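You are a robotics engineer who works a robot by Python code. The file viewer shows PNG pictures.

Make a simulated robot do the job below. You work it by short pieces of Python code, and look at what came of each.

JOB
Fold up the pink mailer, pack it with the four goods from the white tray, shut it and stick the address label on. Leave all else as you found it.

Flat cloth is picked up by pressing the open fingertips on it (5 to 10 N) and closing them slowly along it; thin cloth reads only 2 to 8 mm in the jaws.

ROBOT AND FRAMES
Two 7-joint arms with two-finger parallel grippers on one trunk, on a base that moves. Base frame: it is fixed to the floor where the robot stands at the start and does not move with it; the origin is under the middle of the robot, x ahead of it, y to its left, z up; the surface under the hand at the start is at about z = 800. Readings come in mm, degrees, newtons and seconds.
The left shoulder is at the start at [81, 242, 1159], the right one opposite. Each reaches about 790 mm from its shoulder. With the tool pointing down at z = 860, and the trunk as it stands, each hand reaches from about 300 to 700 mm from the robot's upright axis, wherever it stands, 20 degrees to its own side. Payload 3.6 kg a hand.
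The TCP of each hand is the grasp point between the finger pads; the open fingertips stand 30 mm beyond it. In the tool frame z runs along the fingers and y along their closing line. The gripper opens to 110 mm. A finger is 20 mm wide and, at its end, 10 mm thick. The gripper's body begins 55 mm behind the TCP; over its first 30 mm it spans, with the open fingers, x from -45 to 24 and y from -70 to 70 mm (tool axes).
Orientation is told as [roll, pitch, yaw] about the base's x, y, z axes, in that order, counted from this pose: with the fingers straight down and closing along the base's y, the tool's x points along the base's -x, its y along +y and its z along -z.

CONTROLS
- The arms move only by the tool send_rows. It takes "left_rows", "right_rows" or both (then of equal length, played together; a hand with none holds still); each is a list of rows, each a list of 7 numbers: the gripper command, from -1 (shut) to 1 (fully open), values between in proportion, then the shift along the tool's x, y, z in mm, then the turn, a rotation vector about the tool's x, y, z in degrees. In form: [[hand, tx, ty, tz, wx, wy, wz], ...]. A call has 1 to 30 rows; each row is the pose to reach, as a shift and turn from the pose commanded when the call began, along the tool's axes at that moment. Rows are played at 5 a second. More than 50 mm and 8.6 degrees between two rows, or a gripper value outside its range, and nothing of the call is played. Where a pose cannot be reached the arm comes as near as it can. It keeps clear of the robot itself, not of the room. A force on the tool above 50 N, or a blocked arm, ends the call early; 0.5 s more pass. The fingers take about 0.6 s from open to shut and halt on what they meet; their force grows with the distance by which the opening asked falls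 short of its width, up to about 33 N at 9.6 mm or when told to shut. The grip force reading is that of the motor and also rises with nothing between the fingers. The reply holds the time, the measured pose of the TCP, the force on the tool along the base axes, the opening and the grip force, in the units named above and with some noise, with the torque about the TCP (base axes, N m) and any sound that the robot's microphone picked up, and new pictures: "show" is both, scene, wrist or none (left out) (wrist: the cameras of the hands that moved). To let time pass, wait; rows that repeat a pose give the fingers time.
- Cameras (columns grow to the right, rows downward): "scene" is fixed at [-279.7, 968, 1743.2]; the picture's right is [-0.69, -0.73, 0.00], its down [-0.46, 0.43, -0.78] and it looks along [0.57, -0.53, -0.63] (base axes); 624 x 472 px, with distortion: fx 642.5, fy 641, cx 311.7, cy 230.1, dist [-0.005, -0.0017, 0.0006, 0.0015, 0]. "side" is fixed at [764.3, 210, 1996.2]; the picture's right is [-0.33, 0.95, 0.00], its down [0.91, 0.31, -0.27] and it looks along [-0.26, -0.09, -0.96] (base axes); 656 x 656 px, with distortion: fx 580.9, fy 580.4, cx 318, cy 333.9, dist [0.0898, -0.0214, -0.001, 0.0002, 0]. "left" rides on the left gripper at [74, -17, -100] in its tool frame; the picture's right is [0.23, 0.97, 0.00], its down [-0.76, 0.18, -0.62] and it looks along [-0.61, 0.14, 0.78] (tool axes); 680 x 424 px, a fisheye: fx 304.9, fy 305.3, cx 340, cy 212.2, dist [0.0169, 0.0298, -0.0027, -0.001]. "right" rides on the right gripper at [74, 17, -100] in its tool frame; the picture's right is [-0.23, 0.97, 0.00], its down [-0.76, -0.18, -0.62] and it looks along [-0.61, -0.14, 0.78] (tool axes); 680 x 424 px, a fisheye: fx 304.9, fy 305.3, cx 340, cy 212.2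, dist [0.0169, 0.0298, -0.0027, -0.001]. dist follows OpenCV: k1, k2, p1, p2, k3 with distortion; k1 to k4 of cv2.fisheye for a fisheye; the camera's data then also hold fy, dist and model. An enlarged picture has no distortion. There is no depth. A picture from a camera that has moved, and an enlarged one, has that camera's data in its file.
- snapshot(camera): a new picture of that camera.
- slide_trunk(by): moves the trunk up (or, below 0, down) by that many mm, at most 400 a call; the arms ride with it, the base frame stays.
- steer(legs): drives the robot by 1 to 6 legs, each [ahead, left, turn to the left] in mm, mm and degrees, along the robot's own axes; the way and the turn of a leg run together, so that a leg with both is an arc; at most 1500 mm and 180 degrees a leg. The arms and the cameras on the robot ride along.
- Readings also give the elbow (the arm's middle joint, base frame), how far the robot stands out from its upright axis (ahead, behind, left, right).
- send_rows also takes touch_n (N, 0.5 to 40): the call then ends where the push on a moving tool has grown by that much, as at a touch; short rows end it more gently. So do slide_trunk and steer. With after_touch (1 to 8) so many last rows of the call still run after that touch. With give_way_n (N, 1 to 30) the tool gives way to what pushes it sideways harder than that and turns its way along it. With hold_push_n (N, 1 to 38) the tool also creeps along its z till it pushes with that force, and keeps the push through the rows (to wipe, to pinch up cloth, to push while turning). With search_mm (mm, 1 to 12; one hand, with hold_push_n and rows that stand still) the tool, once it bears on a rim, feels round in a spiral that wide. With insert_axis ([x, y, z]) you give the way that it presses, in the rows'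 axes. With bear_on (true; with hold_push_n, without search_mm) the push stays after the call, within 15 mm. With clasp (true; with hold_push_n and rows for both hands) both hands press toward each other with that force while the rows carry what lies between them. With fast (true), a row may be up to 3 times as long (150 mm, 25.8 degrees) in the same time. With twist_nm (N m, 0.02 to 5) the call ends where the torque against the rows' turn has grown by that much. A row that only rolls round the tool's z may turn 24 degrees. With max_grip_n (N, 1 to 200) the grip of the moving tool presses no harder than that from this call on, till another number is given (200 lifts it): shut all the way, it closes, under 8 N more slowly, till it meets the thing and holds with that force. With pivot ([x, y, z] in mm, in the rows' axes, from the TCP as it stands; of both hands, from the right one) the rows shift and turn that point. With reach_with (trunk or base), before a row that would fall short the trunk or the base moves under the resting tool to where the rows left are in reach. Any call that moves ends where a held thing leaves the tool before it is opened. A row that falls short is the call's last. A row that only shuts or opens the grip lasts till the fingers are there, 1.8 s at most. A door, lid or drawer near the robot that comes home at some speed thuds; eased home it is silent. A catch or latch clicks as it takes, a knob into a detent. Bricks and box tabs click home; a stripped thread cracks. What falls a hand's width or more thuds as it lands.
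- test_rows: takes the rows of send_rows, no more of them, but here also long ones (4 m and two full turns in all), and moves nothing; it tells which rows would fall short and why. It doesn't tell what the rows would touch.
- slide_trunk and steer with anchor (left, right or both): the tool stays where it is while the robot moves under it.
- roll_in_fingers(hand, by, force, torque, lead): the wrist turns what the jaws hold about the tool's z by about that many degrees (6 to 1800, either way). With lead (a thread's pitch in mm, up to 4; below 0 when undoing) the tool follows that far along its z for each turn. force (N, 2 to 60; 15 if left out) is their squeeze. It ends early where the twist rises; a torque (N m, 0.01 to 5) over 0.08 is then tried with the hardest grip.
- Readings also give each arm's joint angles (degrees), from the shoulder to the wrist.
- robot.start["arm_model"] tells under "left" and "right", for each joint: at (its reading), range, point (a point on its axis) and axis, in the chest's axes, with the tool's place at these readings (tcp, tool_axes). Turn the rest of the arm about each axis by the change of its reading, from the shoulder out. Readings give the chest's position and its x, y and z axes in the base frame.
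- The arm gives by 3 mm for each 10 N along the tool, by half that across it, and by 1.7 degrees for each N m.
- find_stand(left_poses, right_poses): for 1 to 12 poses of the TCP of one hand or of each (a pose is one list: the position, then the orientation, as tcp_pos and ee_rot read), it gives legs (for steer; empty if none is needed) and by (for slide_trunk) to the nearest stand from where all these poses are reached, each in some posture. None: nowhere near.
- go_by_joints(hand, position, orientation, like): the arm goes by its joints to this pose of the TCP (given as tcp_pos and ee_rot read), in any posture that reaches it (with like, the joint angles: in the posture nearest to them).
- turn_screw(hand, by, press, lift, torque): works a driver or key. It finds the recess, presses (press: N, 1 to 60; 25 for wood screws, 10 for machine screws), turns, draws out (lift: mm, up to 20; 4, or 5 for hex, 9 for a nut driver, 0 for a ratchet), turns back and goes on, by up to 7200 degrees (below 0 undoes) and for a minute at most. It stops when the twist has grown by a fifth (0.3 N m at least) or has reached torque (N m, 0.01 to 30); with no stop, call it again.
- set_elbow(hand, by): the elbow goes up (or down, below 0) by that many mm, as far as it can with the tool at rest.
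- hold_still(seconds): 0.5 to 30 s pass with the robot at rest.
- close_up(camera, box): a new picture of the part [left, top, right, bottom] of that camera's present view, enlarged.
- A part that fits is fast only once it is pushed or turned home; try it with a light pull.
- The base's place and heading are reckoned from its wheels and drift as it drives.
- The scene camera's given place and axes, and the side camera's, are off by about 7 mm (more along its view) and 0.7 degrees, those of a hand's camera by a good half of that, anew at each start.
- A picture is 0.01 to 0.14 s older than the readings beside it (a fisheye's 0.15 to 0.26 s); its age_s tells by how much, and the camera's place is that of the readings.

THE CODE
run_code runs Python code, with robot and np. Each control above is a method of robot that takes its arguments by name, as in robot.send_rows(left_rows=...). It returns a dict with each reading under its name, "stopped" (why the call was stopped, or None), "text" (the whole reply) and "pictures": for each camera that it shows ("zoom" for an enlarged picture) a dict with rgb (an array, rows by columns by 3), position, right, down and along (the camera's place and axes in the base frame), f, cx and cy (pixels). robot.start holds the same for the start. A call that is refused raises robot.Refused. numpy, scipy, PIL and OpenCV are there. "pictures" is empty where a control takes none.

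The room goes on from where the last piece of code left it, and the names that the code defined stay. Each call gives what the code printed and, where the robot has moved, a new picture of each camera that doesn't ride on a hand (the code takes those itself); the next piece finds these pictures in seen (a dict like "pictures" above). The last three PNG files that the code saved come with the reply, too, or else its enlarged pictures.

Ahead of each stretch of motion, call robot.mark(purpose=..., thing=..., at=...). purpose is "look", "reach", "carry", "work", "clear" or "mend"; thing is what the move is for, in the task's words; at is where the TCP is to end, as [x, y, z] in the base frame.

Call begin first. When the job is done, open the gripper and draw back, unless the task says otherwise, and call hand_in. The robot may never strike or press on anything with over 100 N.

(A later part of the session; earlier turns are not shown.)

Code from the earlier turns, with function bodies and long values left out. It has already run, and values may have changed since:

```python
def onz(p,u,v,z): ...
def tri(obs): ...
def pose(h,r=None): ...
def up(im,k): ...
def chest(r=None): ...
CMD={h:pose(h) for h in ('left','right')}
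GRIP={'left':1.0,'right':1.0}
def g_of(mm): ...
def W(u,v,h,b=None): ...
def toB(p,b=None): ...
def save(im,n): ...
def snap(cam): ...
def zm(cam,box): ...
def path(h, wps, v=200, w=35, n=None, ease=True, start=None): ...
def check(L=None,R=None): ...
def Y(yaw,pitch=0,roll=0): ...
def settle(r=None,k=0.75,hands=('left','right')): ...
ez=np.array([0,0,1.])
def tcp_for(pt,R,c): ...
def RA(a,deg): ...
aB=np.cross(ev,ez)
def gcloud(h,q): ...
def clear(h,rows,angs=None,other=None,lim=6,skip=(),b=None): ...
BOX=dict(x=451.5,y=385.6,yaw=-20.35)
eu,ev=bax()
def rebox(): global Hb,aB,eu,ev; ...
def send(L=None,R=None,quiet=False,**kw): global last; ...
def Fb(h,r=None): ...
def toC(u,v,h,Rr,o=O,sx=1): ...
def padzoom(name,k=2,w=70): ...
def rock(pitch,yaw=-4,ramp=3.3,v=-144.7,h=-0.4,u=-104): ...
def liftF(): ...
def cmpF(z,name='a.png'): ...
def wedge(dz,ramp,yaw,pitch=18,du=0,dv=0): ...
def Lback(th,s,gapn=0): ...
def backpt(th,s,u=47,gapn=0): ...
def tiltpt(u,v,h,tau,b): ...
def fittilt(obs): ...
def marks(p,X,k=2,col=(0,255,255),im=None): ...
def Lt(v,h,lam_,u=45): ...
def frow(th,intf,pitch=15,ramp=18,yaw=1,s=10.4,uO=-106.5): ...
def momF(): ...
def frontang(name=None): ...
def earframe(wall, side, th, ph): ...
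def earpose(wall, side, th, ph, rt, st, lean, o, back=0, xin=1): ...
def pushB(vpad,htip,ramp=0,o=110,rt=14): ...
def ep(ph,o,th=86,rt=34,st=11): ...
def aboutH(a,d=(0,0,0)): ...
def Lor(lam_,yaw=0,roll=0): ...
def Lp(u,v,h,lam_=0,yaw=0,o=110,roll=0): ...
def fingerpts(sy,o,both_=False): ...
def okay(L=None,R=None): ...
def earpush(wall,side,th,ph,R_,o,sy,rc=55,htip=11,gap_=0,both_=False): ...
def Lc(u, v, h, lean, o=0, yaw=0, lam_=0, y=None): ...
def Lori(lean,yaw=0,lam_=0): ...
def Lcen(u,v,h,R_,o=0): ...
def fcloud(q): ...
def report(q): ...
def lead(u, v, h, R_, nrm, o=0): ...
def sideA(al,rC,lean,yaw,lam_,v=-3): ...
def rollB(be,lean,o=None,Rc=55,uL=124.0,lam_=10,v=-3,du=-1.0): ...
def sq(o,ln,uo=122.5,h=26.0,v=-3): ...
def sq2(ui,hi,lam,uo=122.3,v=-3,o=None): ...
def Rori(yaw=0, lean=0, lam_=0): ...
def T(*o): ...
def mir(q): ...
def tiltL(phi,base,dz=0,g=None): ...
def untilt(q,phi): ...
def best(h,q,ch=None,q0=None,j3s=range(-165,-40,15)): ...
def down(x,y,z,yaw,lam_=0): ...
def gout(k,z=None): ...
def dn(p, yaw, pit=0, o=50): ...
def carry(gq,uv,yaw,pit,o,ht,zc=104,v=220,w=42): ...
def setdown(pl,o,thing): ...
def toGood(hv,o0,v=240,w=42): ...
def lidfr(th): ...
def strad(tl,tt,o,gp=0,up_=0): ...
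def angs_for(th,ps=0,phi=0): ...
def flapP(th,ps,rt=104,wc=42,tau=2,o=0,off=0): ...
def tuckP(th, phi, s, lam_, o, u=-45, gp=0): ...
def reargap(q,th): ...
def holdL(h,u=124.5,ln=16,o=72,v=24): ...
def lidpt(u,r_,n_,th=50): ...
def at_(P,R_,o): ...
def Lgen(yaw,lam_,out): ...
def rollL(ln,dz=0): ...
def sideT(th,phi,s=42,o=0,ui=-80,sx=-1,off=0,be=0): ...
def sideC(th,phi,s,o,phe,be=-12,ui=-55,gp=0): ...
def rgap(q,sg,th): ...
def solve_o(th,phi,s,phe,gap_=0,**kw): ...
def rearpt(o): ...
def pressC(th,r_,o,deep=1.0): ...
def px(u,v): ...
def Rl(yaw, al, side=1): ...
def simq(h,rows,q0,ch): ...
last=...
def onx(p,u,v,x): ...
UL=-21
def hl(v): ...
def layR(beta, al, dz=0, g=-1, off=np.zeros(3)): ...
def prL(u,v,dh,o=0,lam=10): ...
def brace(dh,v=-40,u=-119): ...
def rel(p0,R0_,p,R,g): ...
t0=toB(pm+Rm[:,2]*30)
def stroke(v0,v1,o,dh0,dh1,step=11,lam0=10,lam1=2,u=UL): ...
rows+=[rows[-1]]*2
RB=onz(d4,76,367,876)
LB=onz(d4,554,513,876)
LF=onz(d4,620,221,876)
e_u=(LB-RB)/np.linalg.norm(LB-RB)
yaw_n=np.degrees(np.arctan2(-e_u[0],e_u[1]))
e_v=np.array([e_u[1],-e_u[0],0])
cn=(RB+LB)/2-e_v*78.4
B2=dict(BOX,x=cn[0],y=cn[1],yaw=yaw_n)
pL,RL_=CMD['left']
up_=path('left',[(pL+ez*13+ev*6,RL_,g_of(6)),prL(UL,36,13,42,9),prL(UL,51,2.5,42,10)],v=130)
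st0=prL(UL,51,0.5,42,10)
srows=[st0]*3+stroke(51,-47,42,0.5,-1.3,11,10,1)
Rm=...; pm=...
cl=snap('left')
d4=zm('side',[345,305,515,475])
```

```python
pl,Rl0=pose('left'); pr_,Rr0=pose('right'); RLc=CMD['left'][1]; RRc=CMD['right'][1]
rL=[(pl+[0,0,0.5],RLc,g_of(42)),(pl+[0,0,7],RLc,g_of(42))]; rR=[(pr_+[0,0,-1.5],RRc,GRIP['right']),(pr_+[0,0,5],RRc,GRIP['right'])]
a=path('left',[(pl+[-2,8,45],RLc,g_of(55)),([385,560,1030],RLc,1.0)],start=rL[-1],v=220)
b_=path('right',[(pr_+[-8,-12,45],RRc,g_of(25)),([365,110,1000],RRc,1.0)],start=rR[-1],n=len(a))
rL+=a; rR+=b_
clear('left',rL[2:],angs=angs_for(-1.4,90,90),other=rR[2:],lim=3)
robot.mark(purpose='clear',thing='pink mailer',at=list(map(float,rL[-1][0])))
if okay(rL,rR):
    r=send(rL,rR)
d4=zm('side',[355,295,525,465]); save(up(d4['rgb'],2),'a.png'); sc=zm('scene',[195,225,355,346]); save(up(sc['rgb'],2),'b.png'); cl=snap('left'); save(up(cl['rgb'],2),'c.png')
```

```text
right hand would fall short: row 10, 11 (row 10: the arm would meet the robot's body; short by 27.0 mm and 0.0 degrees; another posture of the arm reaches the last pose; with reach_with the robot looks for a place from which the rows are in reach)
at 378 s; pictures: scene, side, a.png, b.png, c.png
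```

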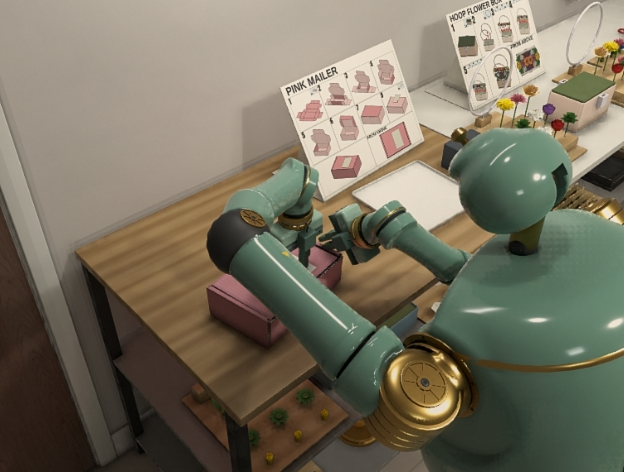

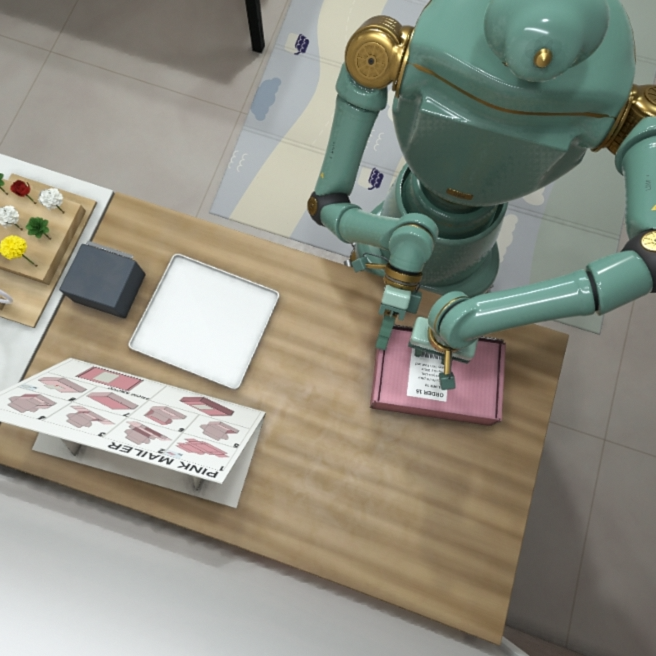

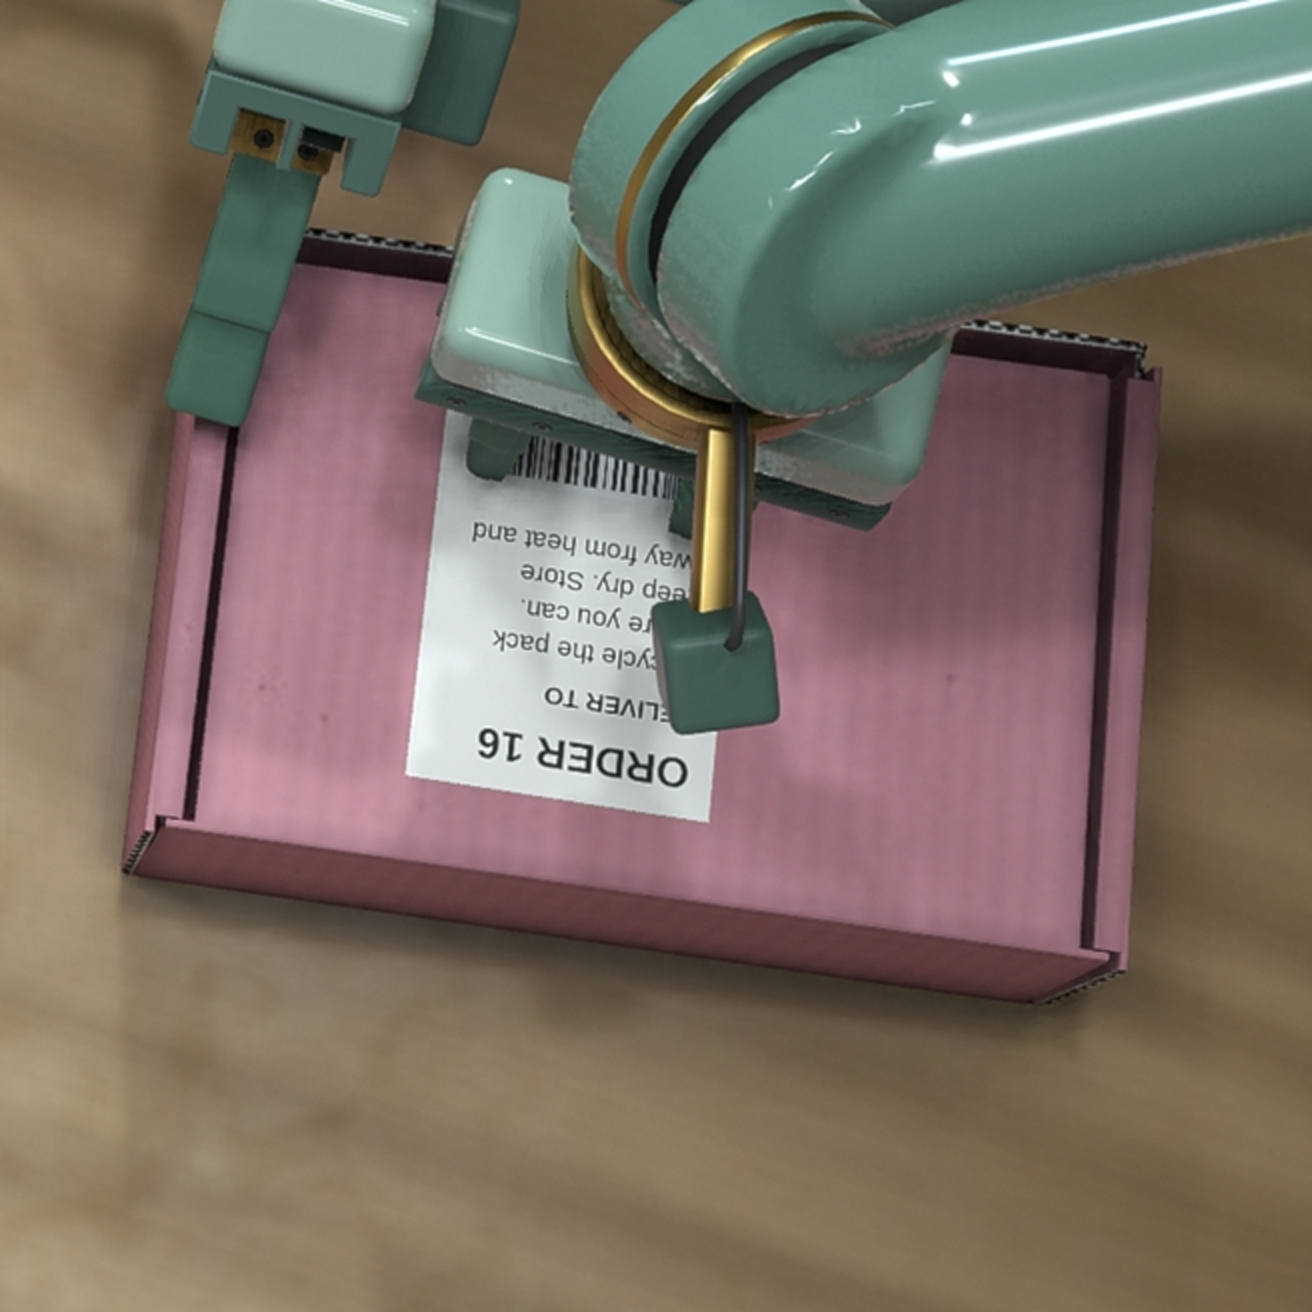

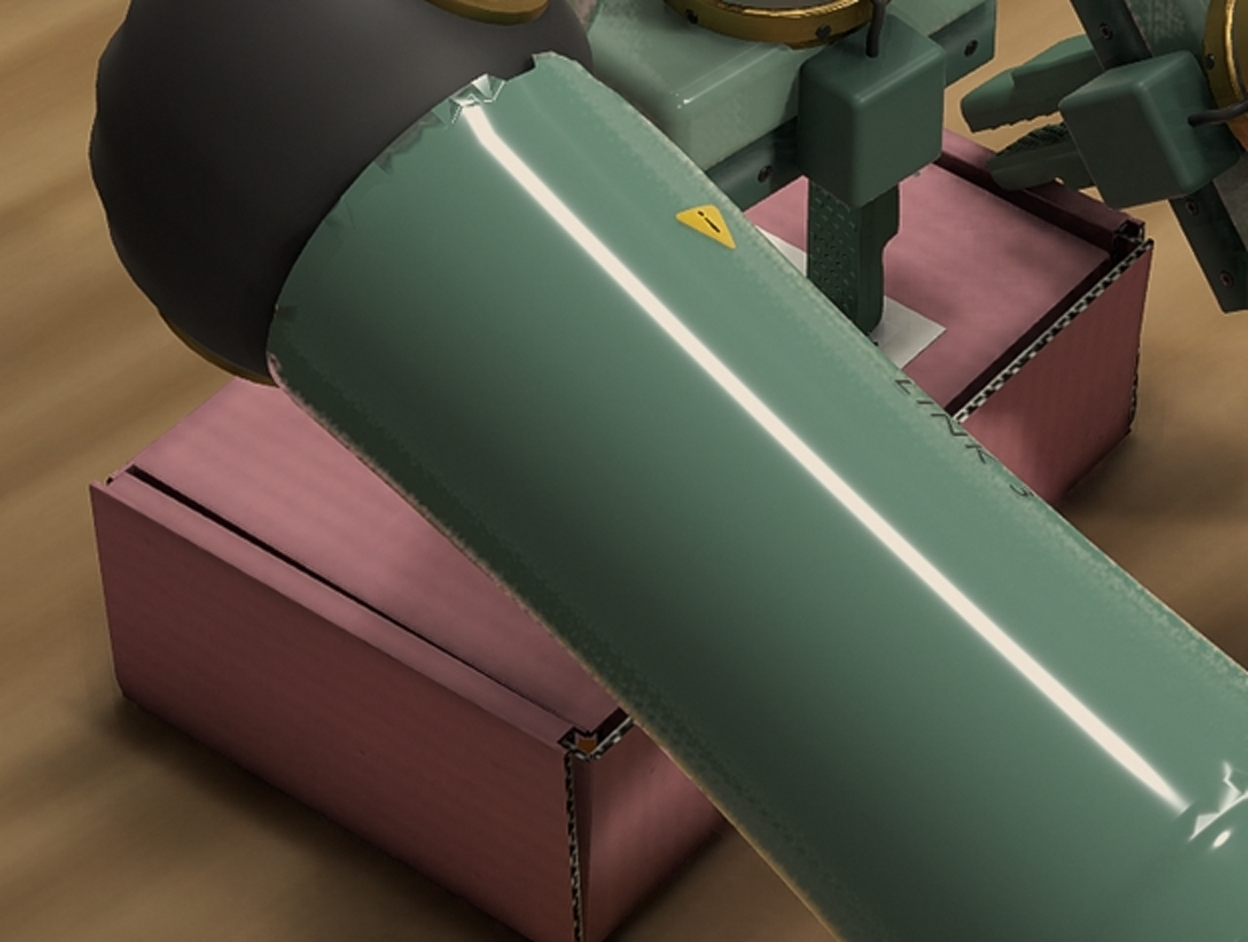

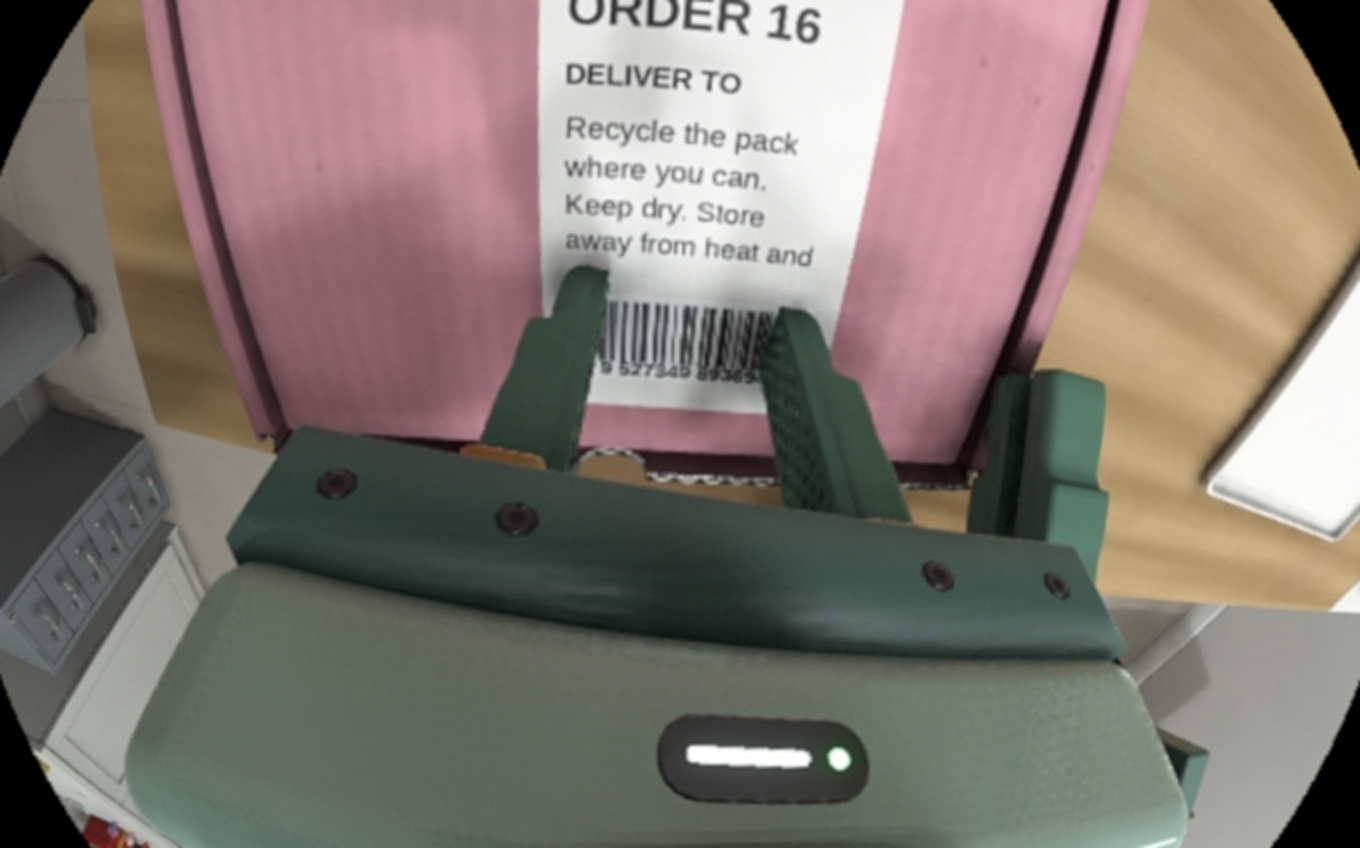

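```python
rR0=rR[:2]
for end,yw in (([410,100,975],20),([420,120,965],20),([440,110,965],15)):
    b_=path('right',[(pr_+[-5,-12,42],RRc,g_of(25)),(end,Rl(yw,36,-1),1.0)],start=rR0[-1],n=len(a))
    rR=rR0+b_
    if okay(rL,rR):
        print(end,min(gcloud('right',q)[:,2].min() for q in rR))
        robot.mark(purpose='clear',thing='pink mailer',at=list(map(float,rL[-1][0])))
        r=send(rL,rR); break
d4=zm('side',[355,295,525,465]); save(up(d4['rgb'],2),'a.png'); sc=zm('scene',[195,225,355,346]); save(up(sc['rgb'],2),'b.png'); cl=snap('left'); save(up(cl['rgb'],2),'c.png')
```

```text
[410, 100, 975] 874.3917495057381
t=381.1 stopped=None
 left: [381.4, 558.2, 1026.6] rot [-0.2, 1.4, -178.4] F [-0.9, -0.6, -0.2] T [0.0, -0.03, 0.01] open 110.0 gf 0.1 dcmd [-3.6, -1.8, -3.4]
 right: [411.4, 102.0, 975.6] rot [-53.9, -0.1, 110.1] F [1.1, 0.1, -0.2] T [-0.01, 0.02, 0.0] open 110.1 gf 0.0 dcmd [1.4, 2.0, 0.6]
  | left joints allow a turn about the tool's z of: [180.0, -150.0]
  | right joints allow a turn about the tool's z of: [190.0, -150.0]
  | stops so far: 1, the hardest at 68 N
at 381 s; pictures: scene, side, a.png, b.png, c.png
```

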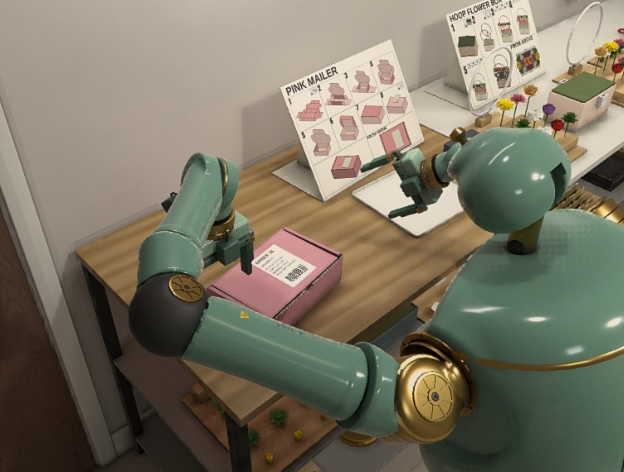

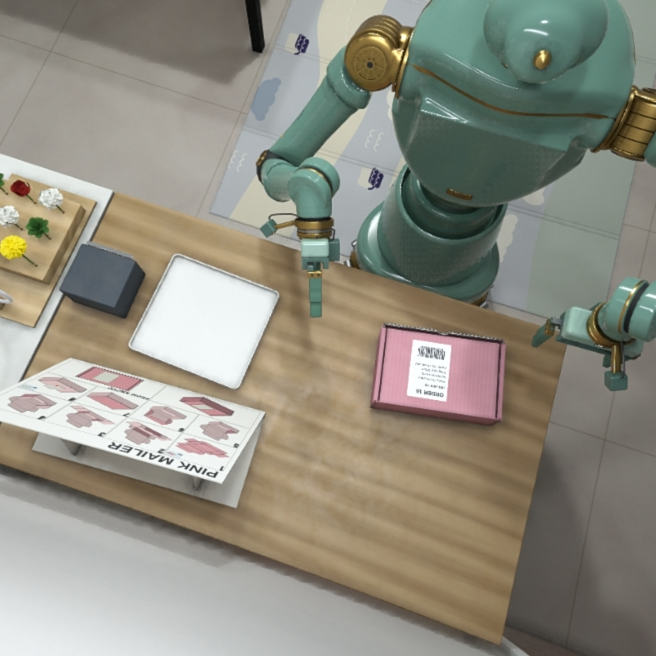

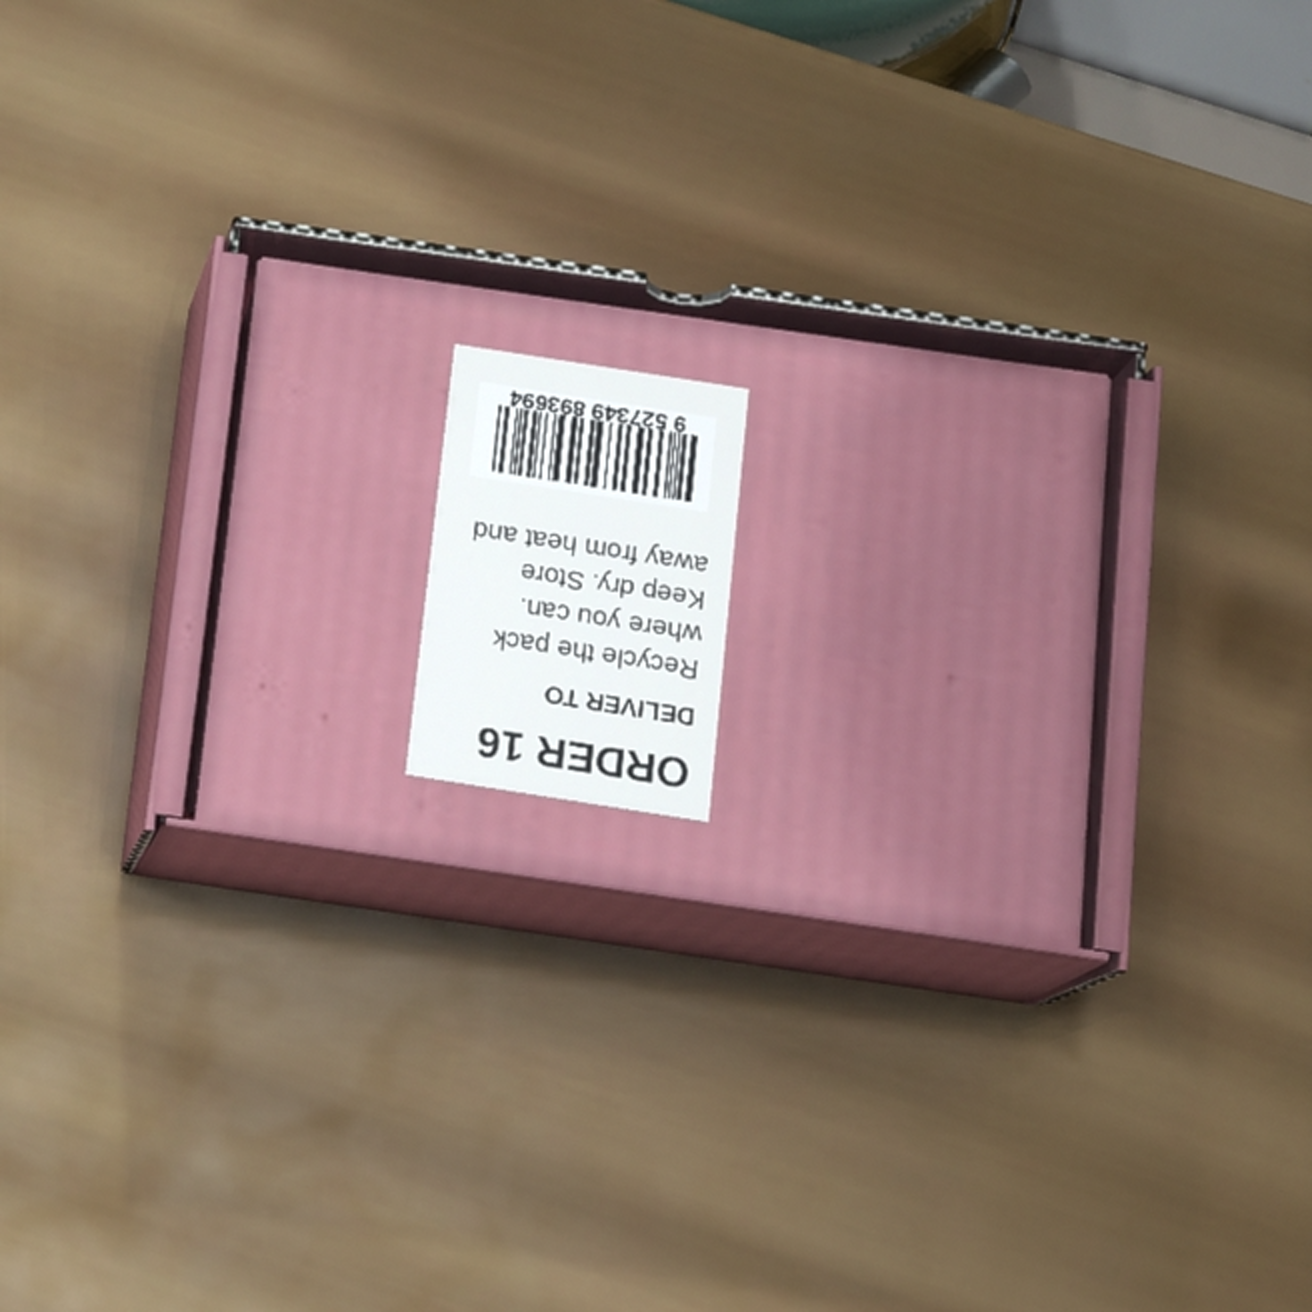

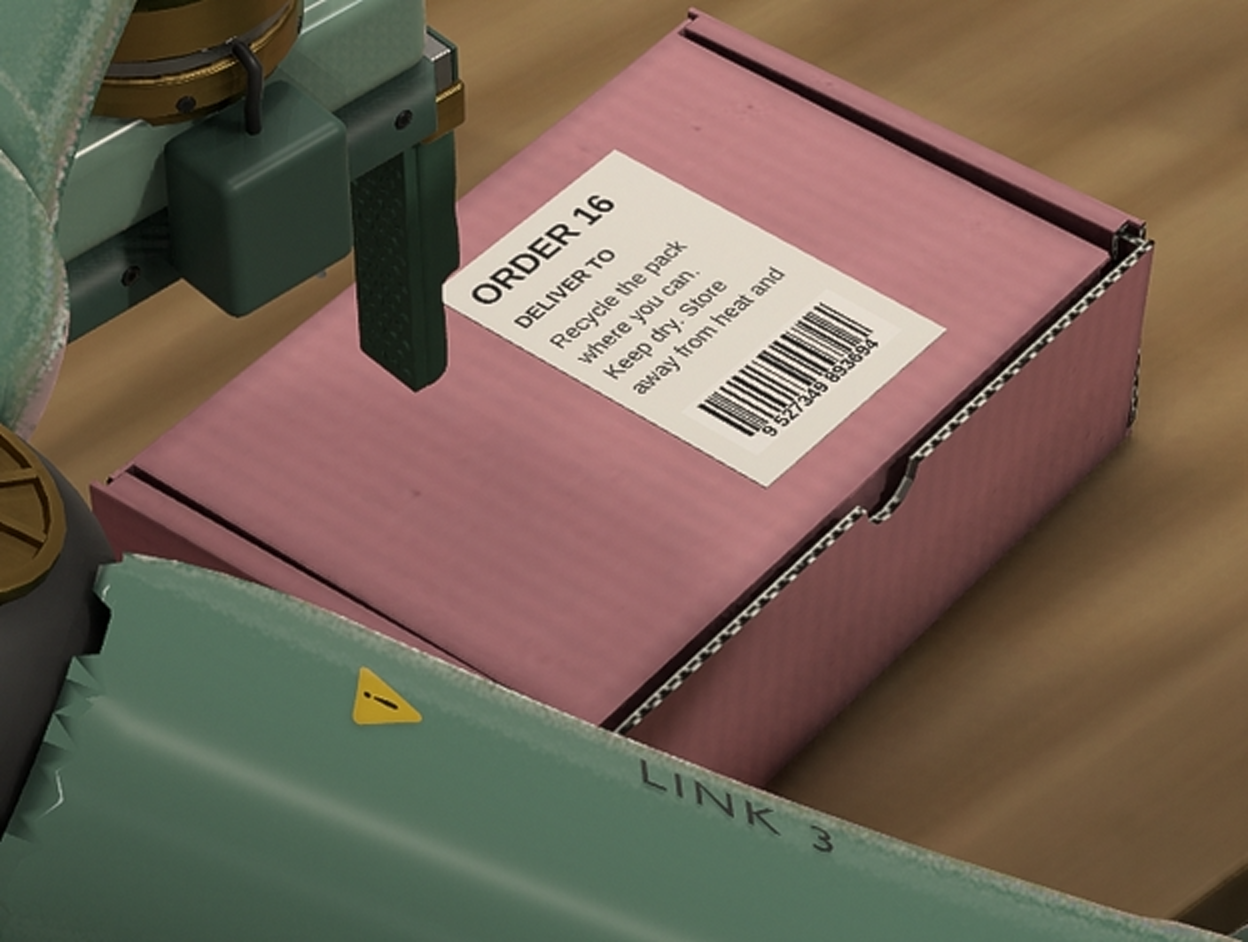

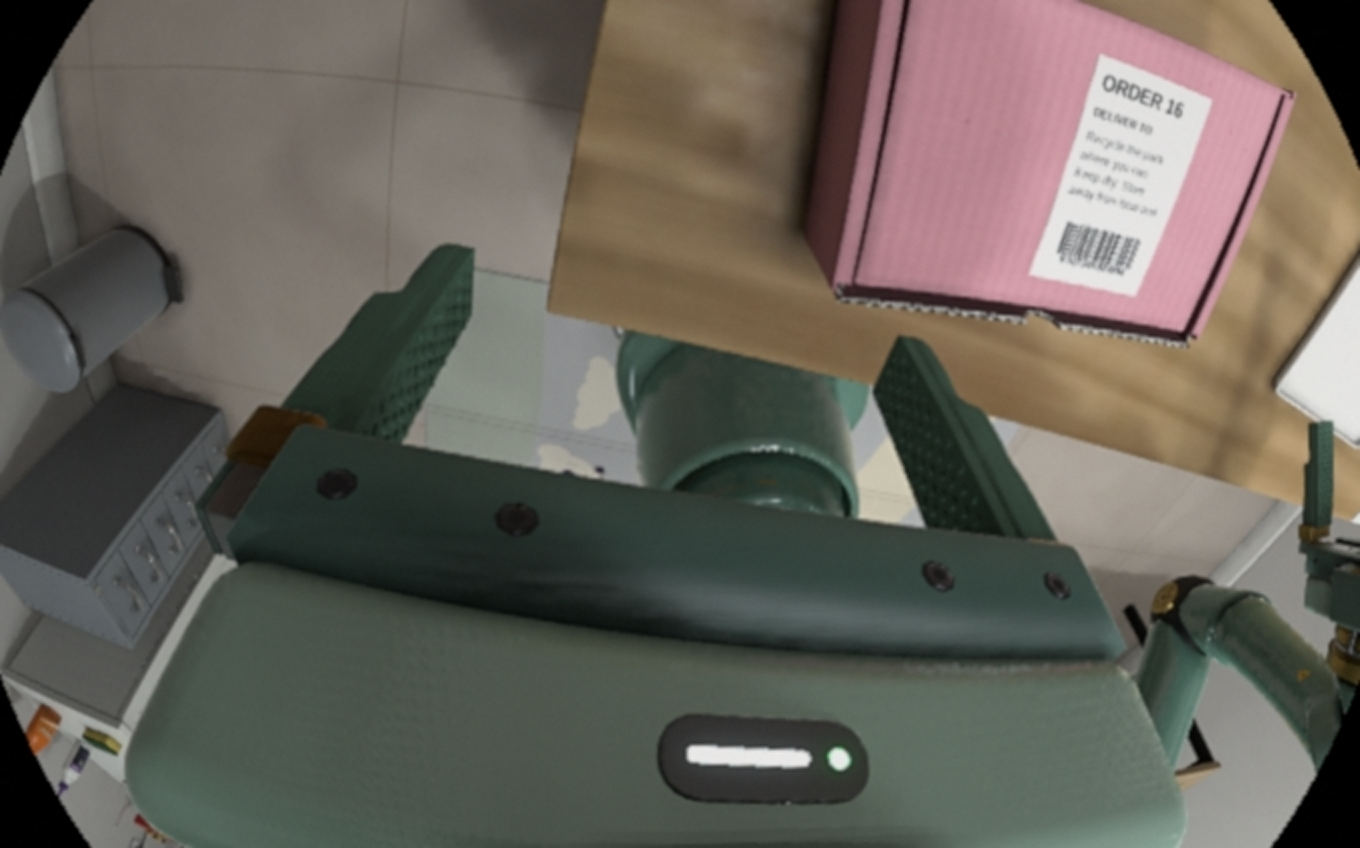

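```python
P_={}
for nm,a_,b_ in (('RB',(146,830),(692,9)),('LB',(1127,969),(91,484)),('RF',(219,237),(1143,222)),('front top R',(235,217),(1155,241)),('lid FR',(263,256),(1109,251)),('label farR',(405,774),(615,150)),('label nearR',(455,344),(946,329)),('label nearL',(749,389),(767,486))):
    P_[nm],e=tri([(d4,*px(*a_)),(sc,*px(*b_))]); print(nm,np.round(e,1),end='; ')
e_u=P_['LB']-P_['RB']; e_u[2]=0; e_u/=np.linalg.norm(e_u); e_v=np.array([e_u[1],-e_u[0],0]); cn=(P_['LB']+P_['RB'])/2-e_v*77.8
BOX.update(x=cn[0],y=cn[1],yaw=np.degrees(np.arctan2(-e_u[0],e_u[1]))); rebox(); print('\n',BOX)
for nm in P_: print(nm,toB(P_[nm]).round(1))
print('front foot',toB(onz(sc,*px(1128,432),798.5)).round(1),toB(onz(sc,*px(780,776),798.5)).round(1))
f2=zm('scene',[325,245,355,290]); save(f2['rgb'],'a.png'); cr=snap('right'); save(up(cr['rgb'],2),'b.png')
```

```text
RB [0. 0.]; LB [0.1 0.1]; RF [0.1 0.1]; front top R [0.1 0.1]; lid FR [0. 0.]; label farR [0.1 0.1]; label nearR [0. 0.]; label nearL [0.2 0.2]; 
 {'x': np.float64(458.8072150016922), 'y': np.float64(373.01481192771547), 'yaw': np.float64(10.435696432653977)}
RB [-122.2   77.8   74.6]
LB [122.2  77.8  75.7]
RF [-121.5  -77.9   75.8]
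front top R [-117.9  -84.3   74.8]
lid FR [-109.3  -75.4   72.7]
label farR [-59.7  54.9  75.8]
label nearR [-57.7 -58.9  72.8]
label nearL [ 18.1 -57.8  73.1]
front foot [-120.6  -76.7   -1.5] [ 40.3 -78.4  -1.5]
at 381 s; pictures: a.png, b.png
```

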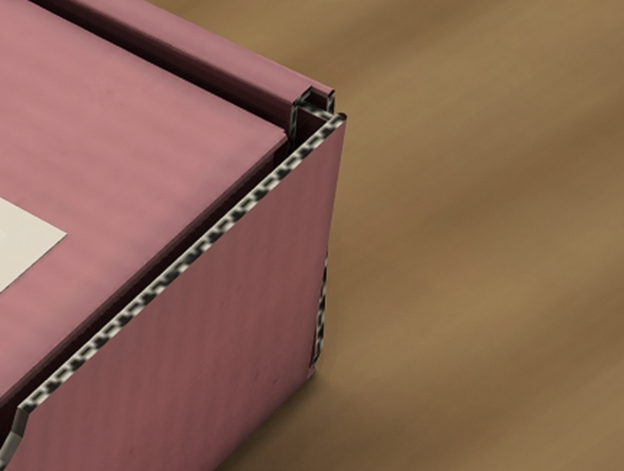

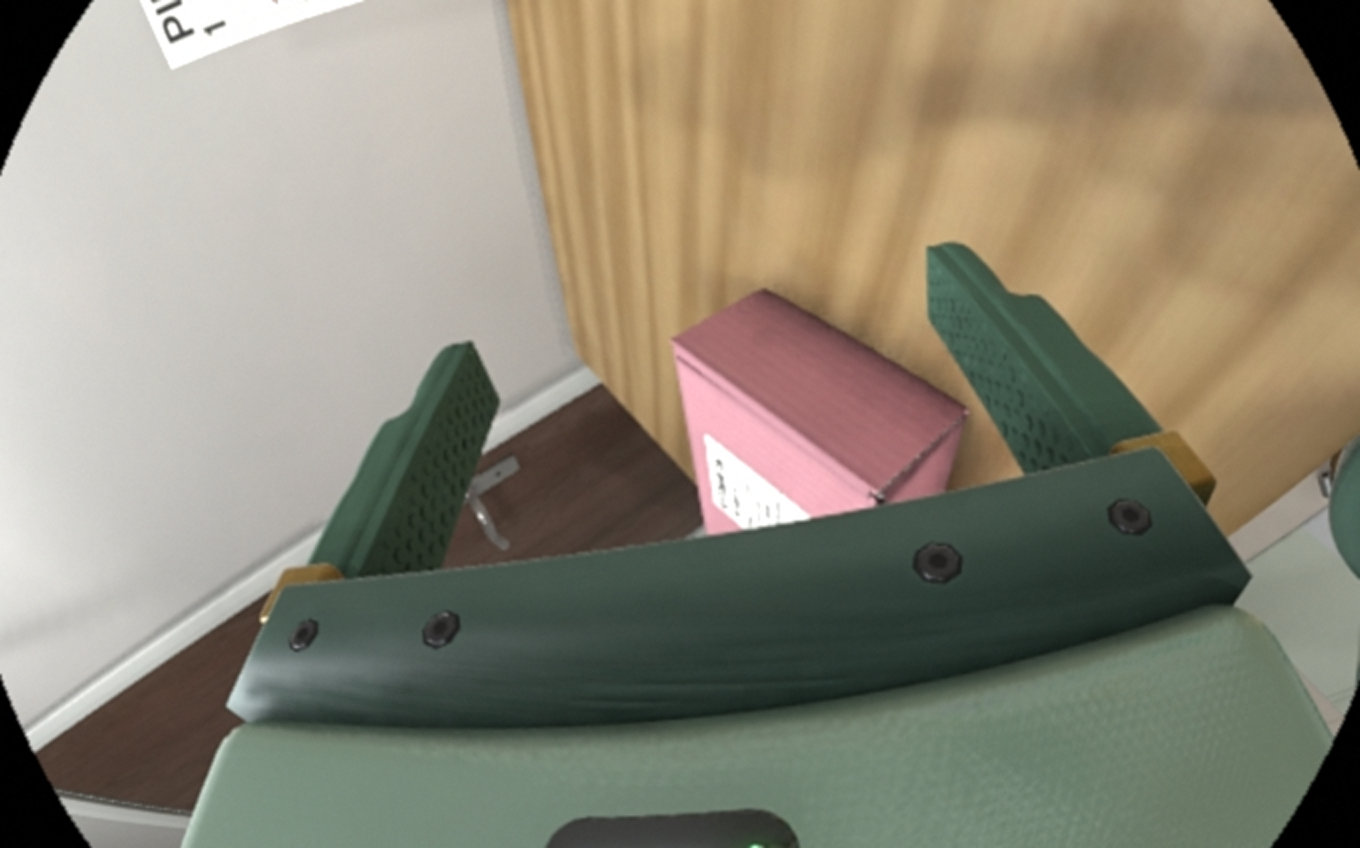

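```python
settle()
UQ=18
def backL(dv,h=63,o=60,lam=12):
    R_=RA(aB,lam)@RA(ez,180)@Y(BOX['yaw']); v=78+(77-h)*np.tan(np.radians(lam))*(h<77)+10/np.cos(np.radians(lam))+dv
    return (tcp_for(W(UQ,v,h),R_,(0,0,30)),R_,g_of(o))
Rf=Rl(BOX['yaw']+18,38,-1)
def frontR(vf,h=62):
    # foremost point of the shut fingertips at vf
    G=np.array([[sx*8,sy*8,28] for sx in (-1,1) for sy in (-1,1)],float); k=np.argmax((G@Rf.T)@ev)
    return (tcp_for(W(UQ,vf-2,h),Rf,G[k]),Rf,g_of(1))
aL=path('left',[(backL(8)[0]+[-35,35,65],None,g_of(70)),(backL(7)[0]+[0,0,30],backL(7)[1],g_of(60)),backL(5)],v=220)
aR=path('right',[(frontR(-112)[0]+[8,-150,75],None,g_of(30)),(frontR(-112)[0]+[0,-45,22],Rf,g_of(3)),frontR(-94)],v=220)
n=max(len(aL),len(aR))
aL=path('left',[(backL(8)[0]+[-35,35,65],None,g_of(70)),(backL(7)[0]+[0,0,30],backL(7)[1],g_of(60)),backL(5)],n=n)
sL=[backL(d) for d in (3,1,0,-1,-1.5)]; sR=[frontR(v_) for v_ in (-89,-84.5,-81,-78,-76)]
AN=dict(angs_for(-1.4,90,90),front=85)
print(n,check(aL+sL,aR+sR)); print('L'); clear('left',aL,angs=AN,other=aR,lim=6); print('R'); clear('right',aR,angs=AN,lim=8)
print(aL[-1][0].round(0),aR[-1][0].round(0))
print([ (o[0].round(0).tolist(),o[1].round(0).tolist()) for o in simq('right',aR,last['right_joint angles'],chest())[-1:]])
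```

```text
9 right hand would fall short: row 4 (row 4: joint 4 at its end (1 is at the shoulder); short by 20.0 mm and 0.0 degrees; another posture of the arm reaches the last pose; with reach_with the robot looks for a place from which the rows are in reach)
L
8 back:tip+=4 lid:tip+=4
R
[544. 407. 892.] [334. 368. 873.]
[([46.0, 7.0, -60.0, 124.0, 37.0, -111.0, -15.0], [134.0, 61.0, 834.0])]
at 381 s; pictures: scene, side
```

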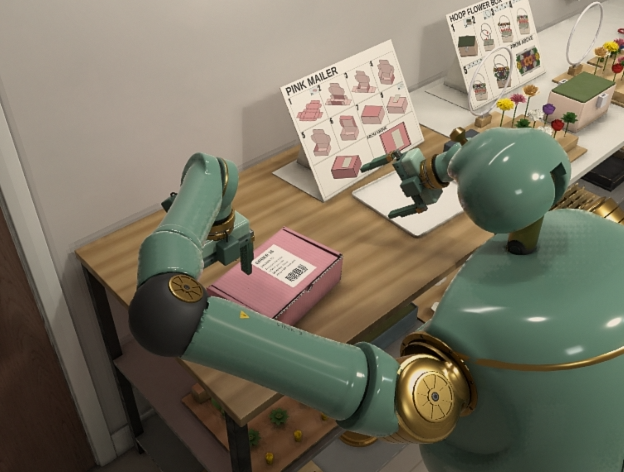

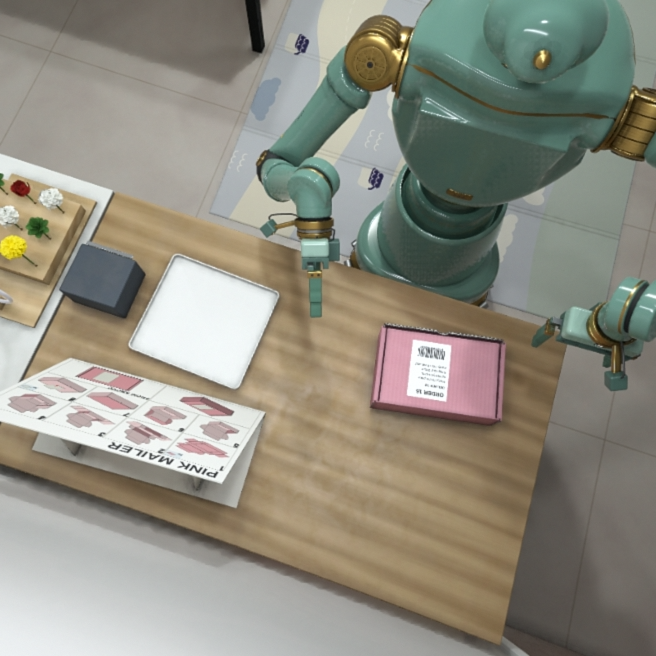

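```python
ok=False
for w1 in ([372,200,930],[380,210,935],[365,215,915]):
    aR=path('right',[(w1,None,g_of(25)),(frontR(-110)[0]+[6,-45,18],Rf,g_of(3)),frontR(-94)],v=200)
    aL=path('left',[(backL(8)[0]+[-35,35,65],None,g_of(70)),(backL(7)[0]+[0,0,30],backL(7)[1],g_of(60)),backL(5)],n=len(aR))
    if okay(aL+sL,aR+sR): ok=True; break
print(w1,ok,len(aR)); print('R'); clear('right',aR,angs=AN,lim=12); print('L'); clear('left',aL,angs=AN,other=aR,lim=6)
```

```text
[372, 200, 930] True 9
R
8 front:tip-=9
L
8 back:tip+=4 lid:tip+=4
at 381 s; pictures: scene, side
```

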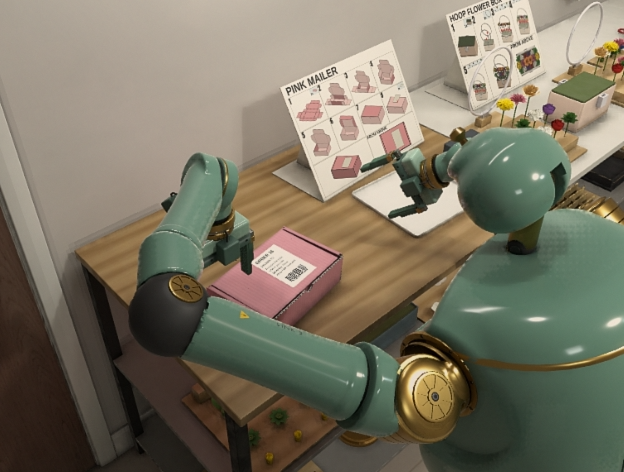

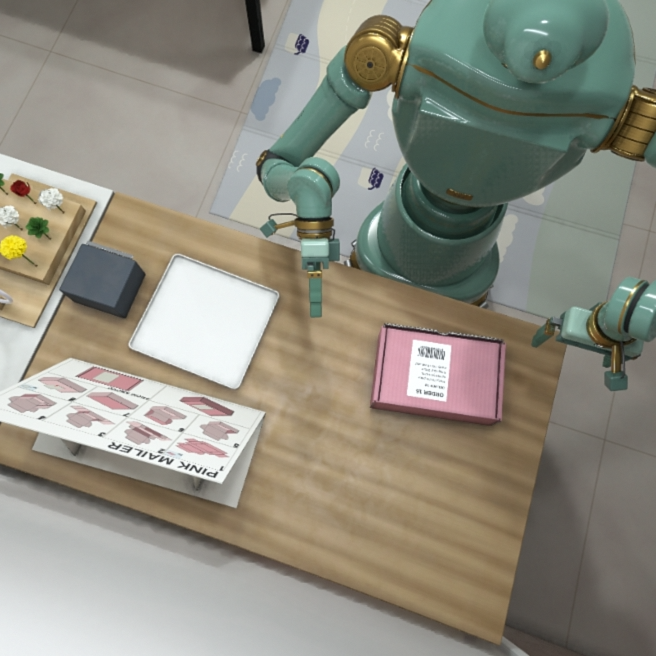

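```python
aR=path('right',[([372,200,930],None,g_of(25)),(frontR(-110)[0]+[6,-45,18],Rf,g_of(3)),frontR(-95)],n=11)
aL=path('left',[(backL(10)[0]+[-35,35,65],None,g_of(70)),(backL(10)[0]+[0,0,32],backL(7)[1],g_of(60)),backL(8)],n=11)
sL=[backL(d) for d in (5,2,0,-1,-1.5,-1.5)]; sR=[frontR(v_) for v_ in (-90,-85.5,-81.5,-78,-76,-76)]
robot.mark(purpose='mend',thing='pink mailer front wall',at=list(map(float,sR[-1][0])))
if okay(aL+sL,aR+sR):
    r=send(aL+sL,aR+sR); print(Fb('left'),Fb('right'))
d4=zm('side',[355,295,525,465]); save(up(d4['rgb'],2),'a.png'); f2=zm('scene',[315,240,360,290]); save(f2['rgb'],'b.png')
```

```text
t=384.6 stopped=None
 left: [539.3, 406.3, 896.2] rot [0.0, 12.0, -169.8] F [5.5, -0.1, 2.7] T [0.0, -0.08, -0.11] open 60.6 gf 0.1 dcmd [1.7, 0.5, 3.9]
 right: [349.9, 370.7, 873.7] rot [-51.9, -0.2, 118.2] F [-3.7, -0.9, 1.3] T [-0.03, -0.01, 0.03] open 0.3 gf 24.8 dcmd [-1.4, -0.1, 0.8]
  | left joints allow a turn about the tool's z of: [200.0, -140.0]
  | right joints allow a turn about the tool's z of: [40.0, -250.0]
  | stops so far: 1, the hardest at 68 N
[-1.1  5.4  2.7] [-0.2 -3.8  1.3]
at 385 s; pictures: scene, side, a.png, b.png
```

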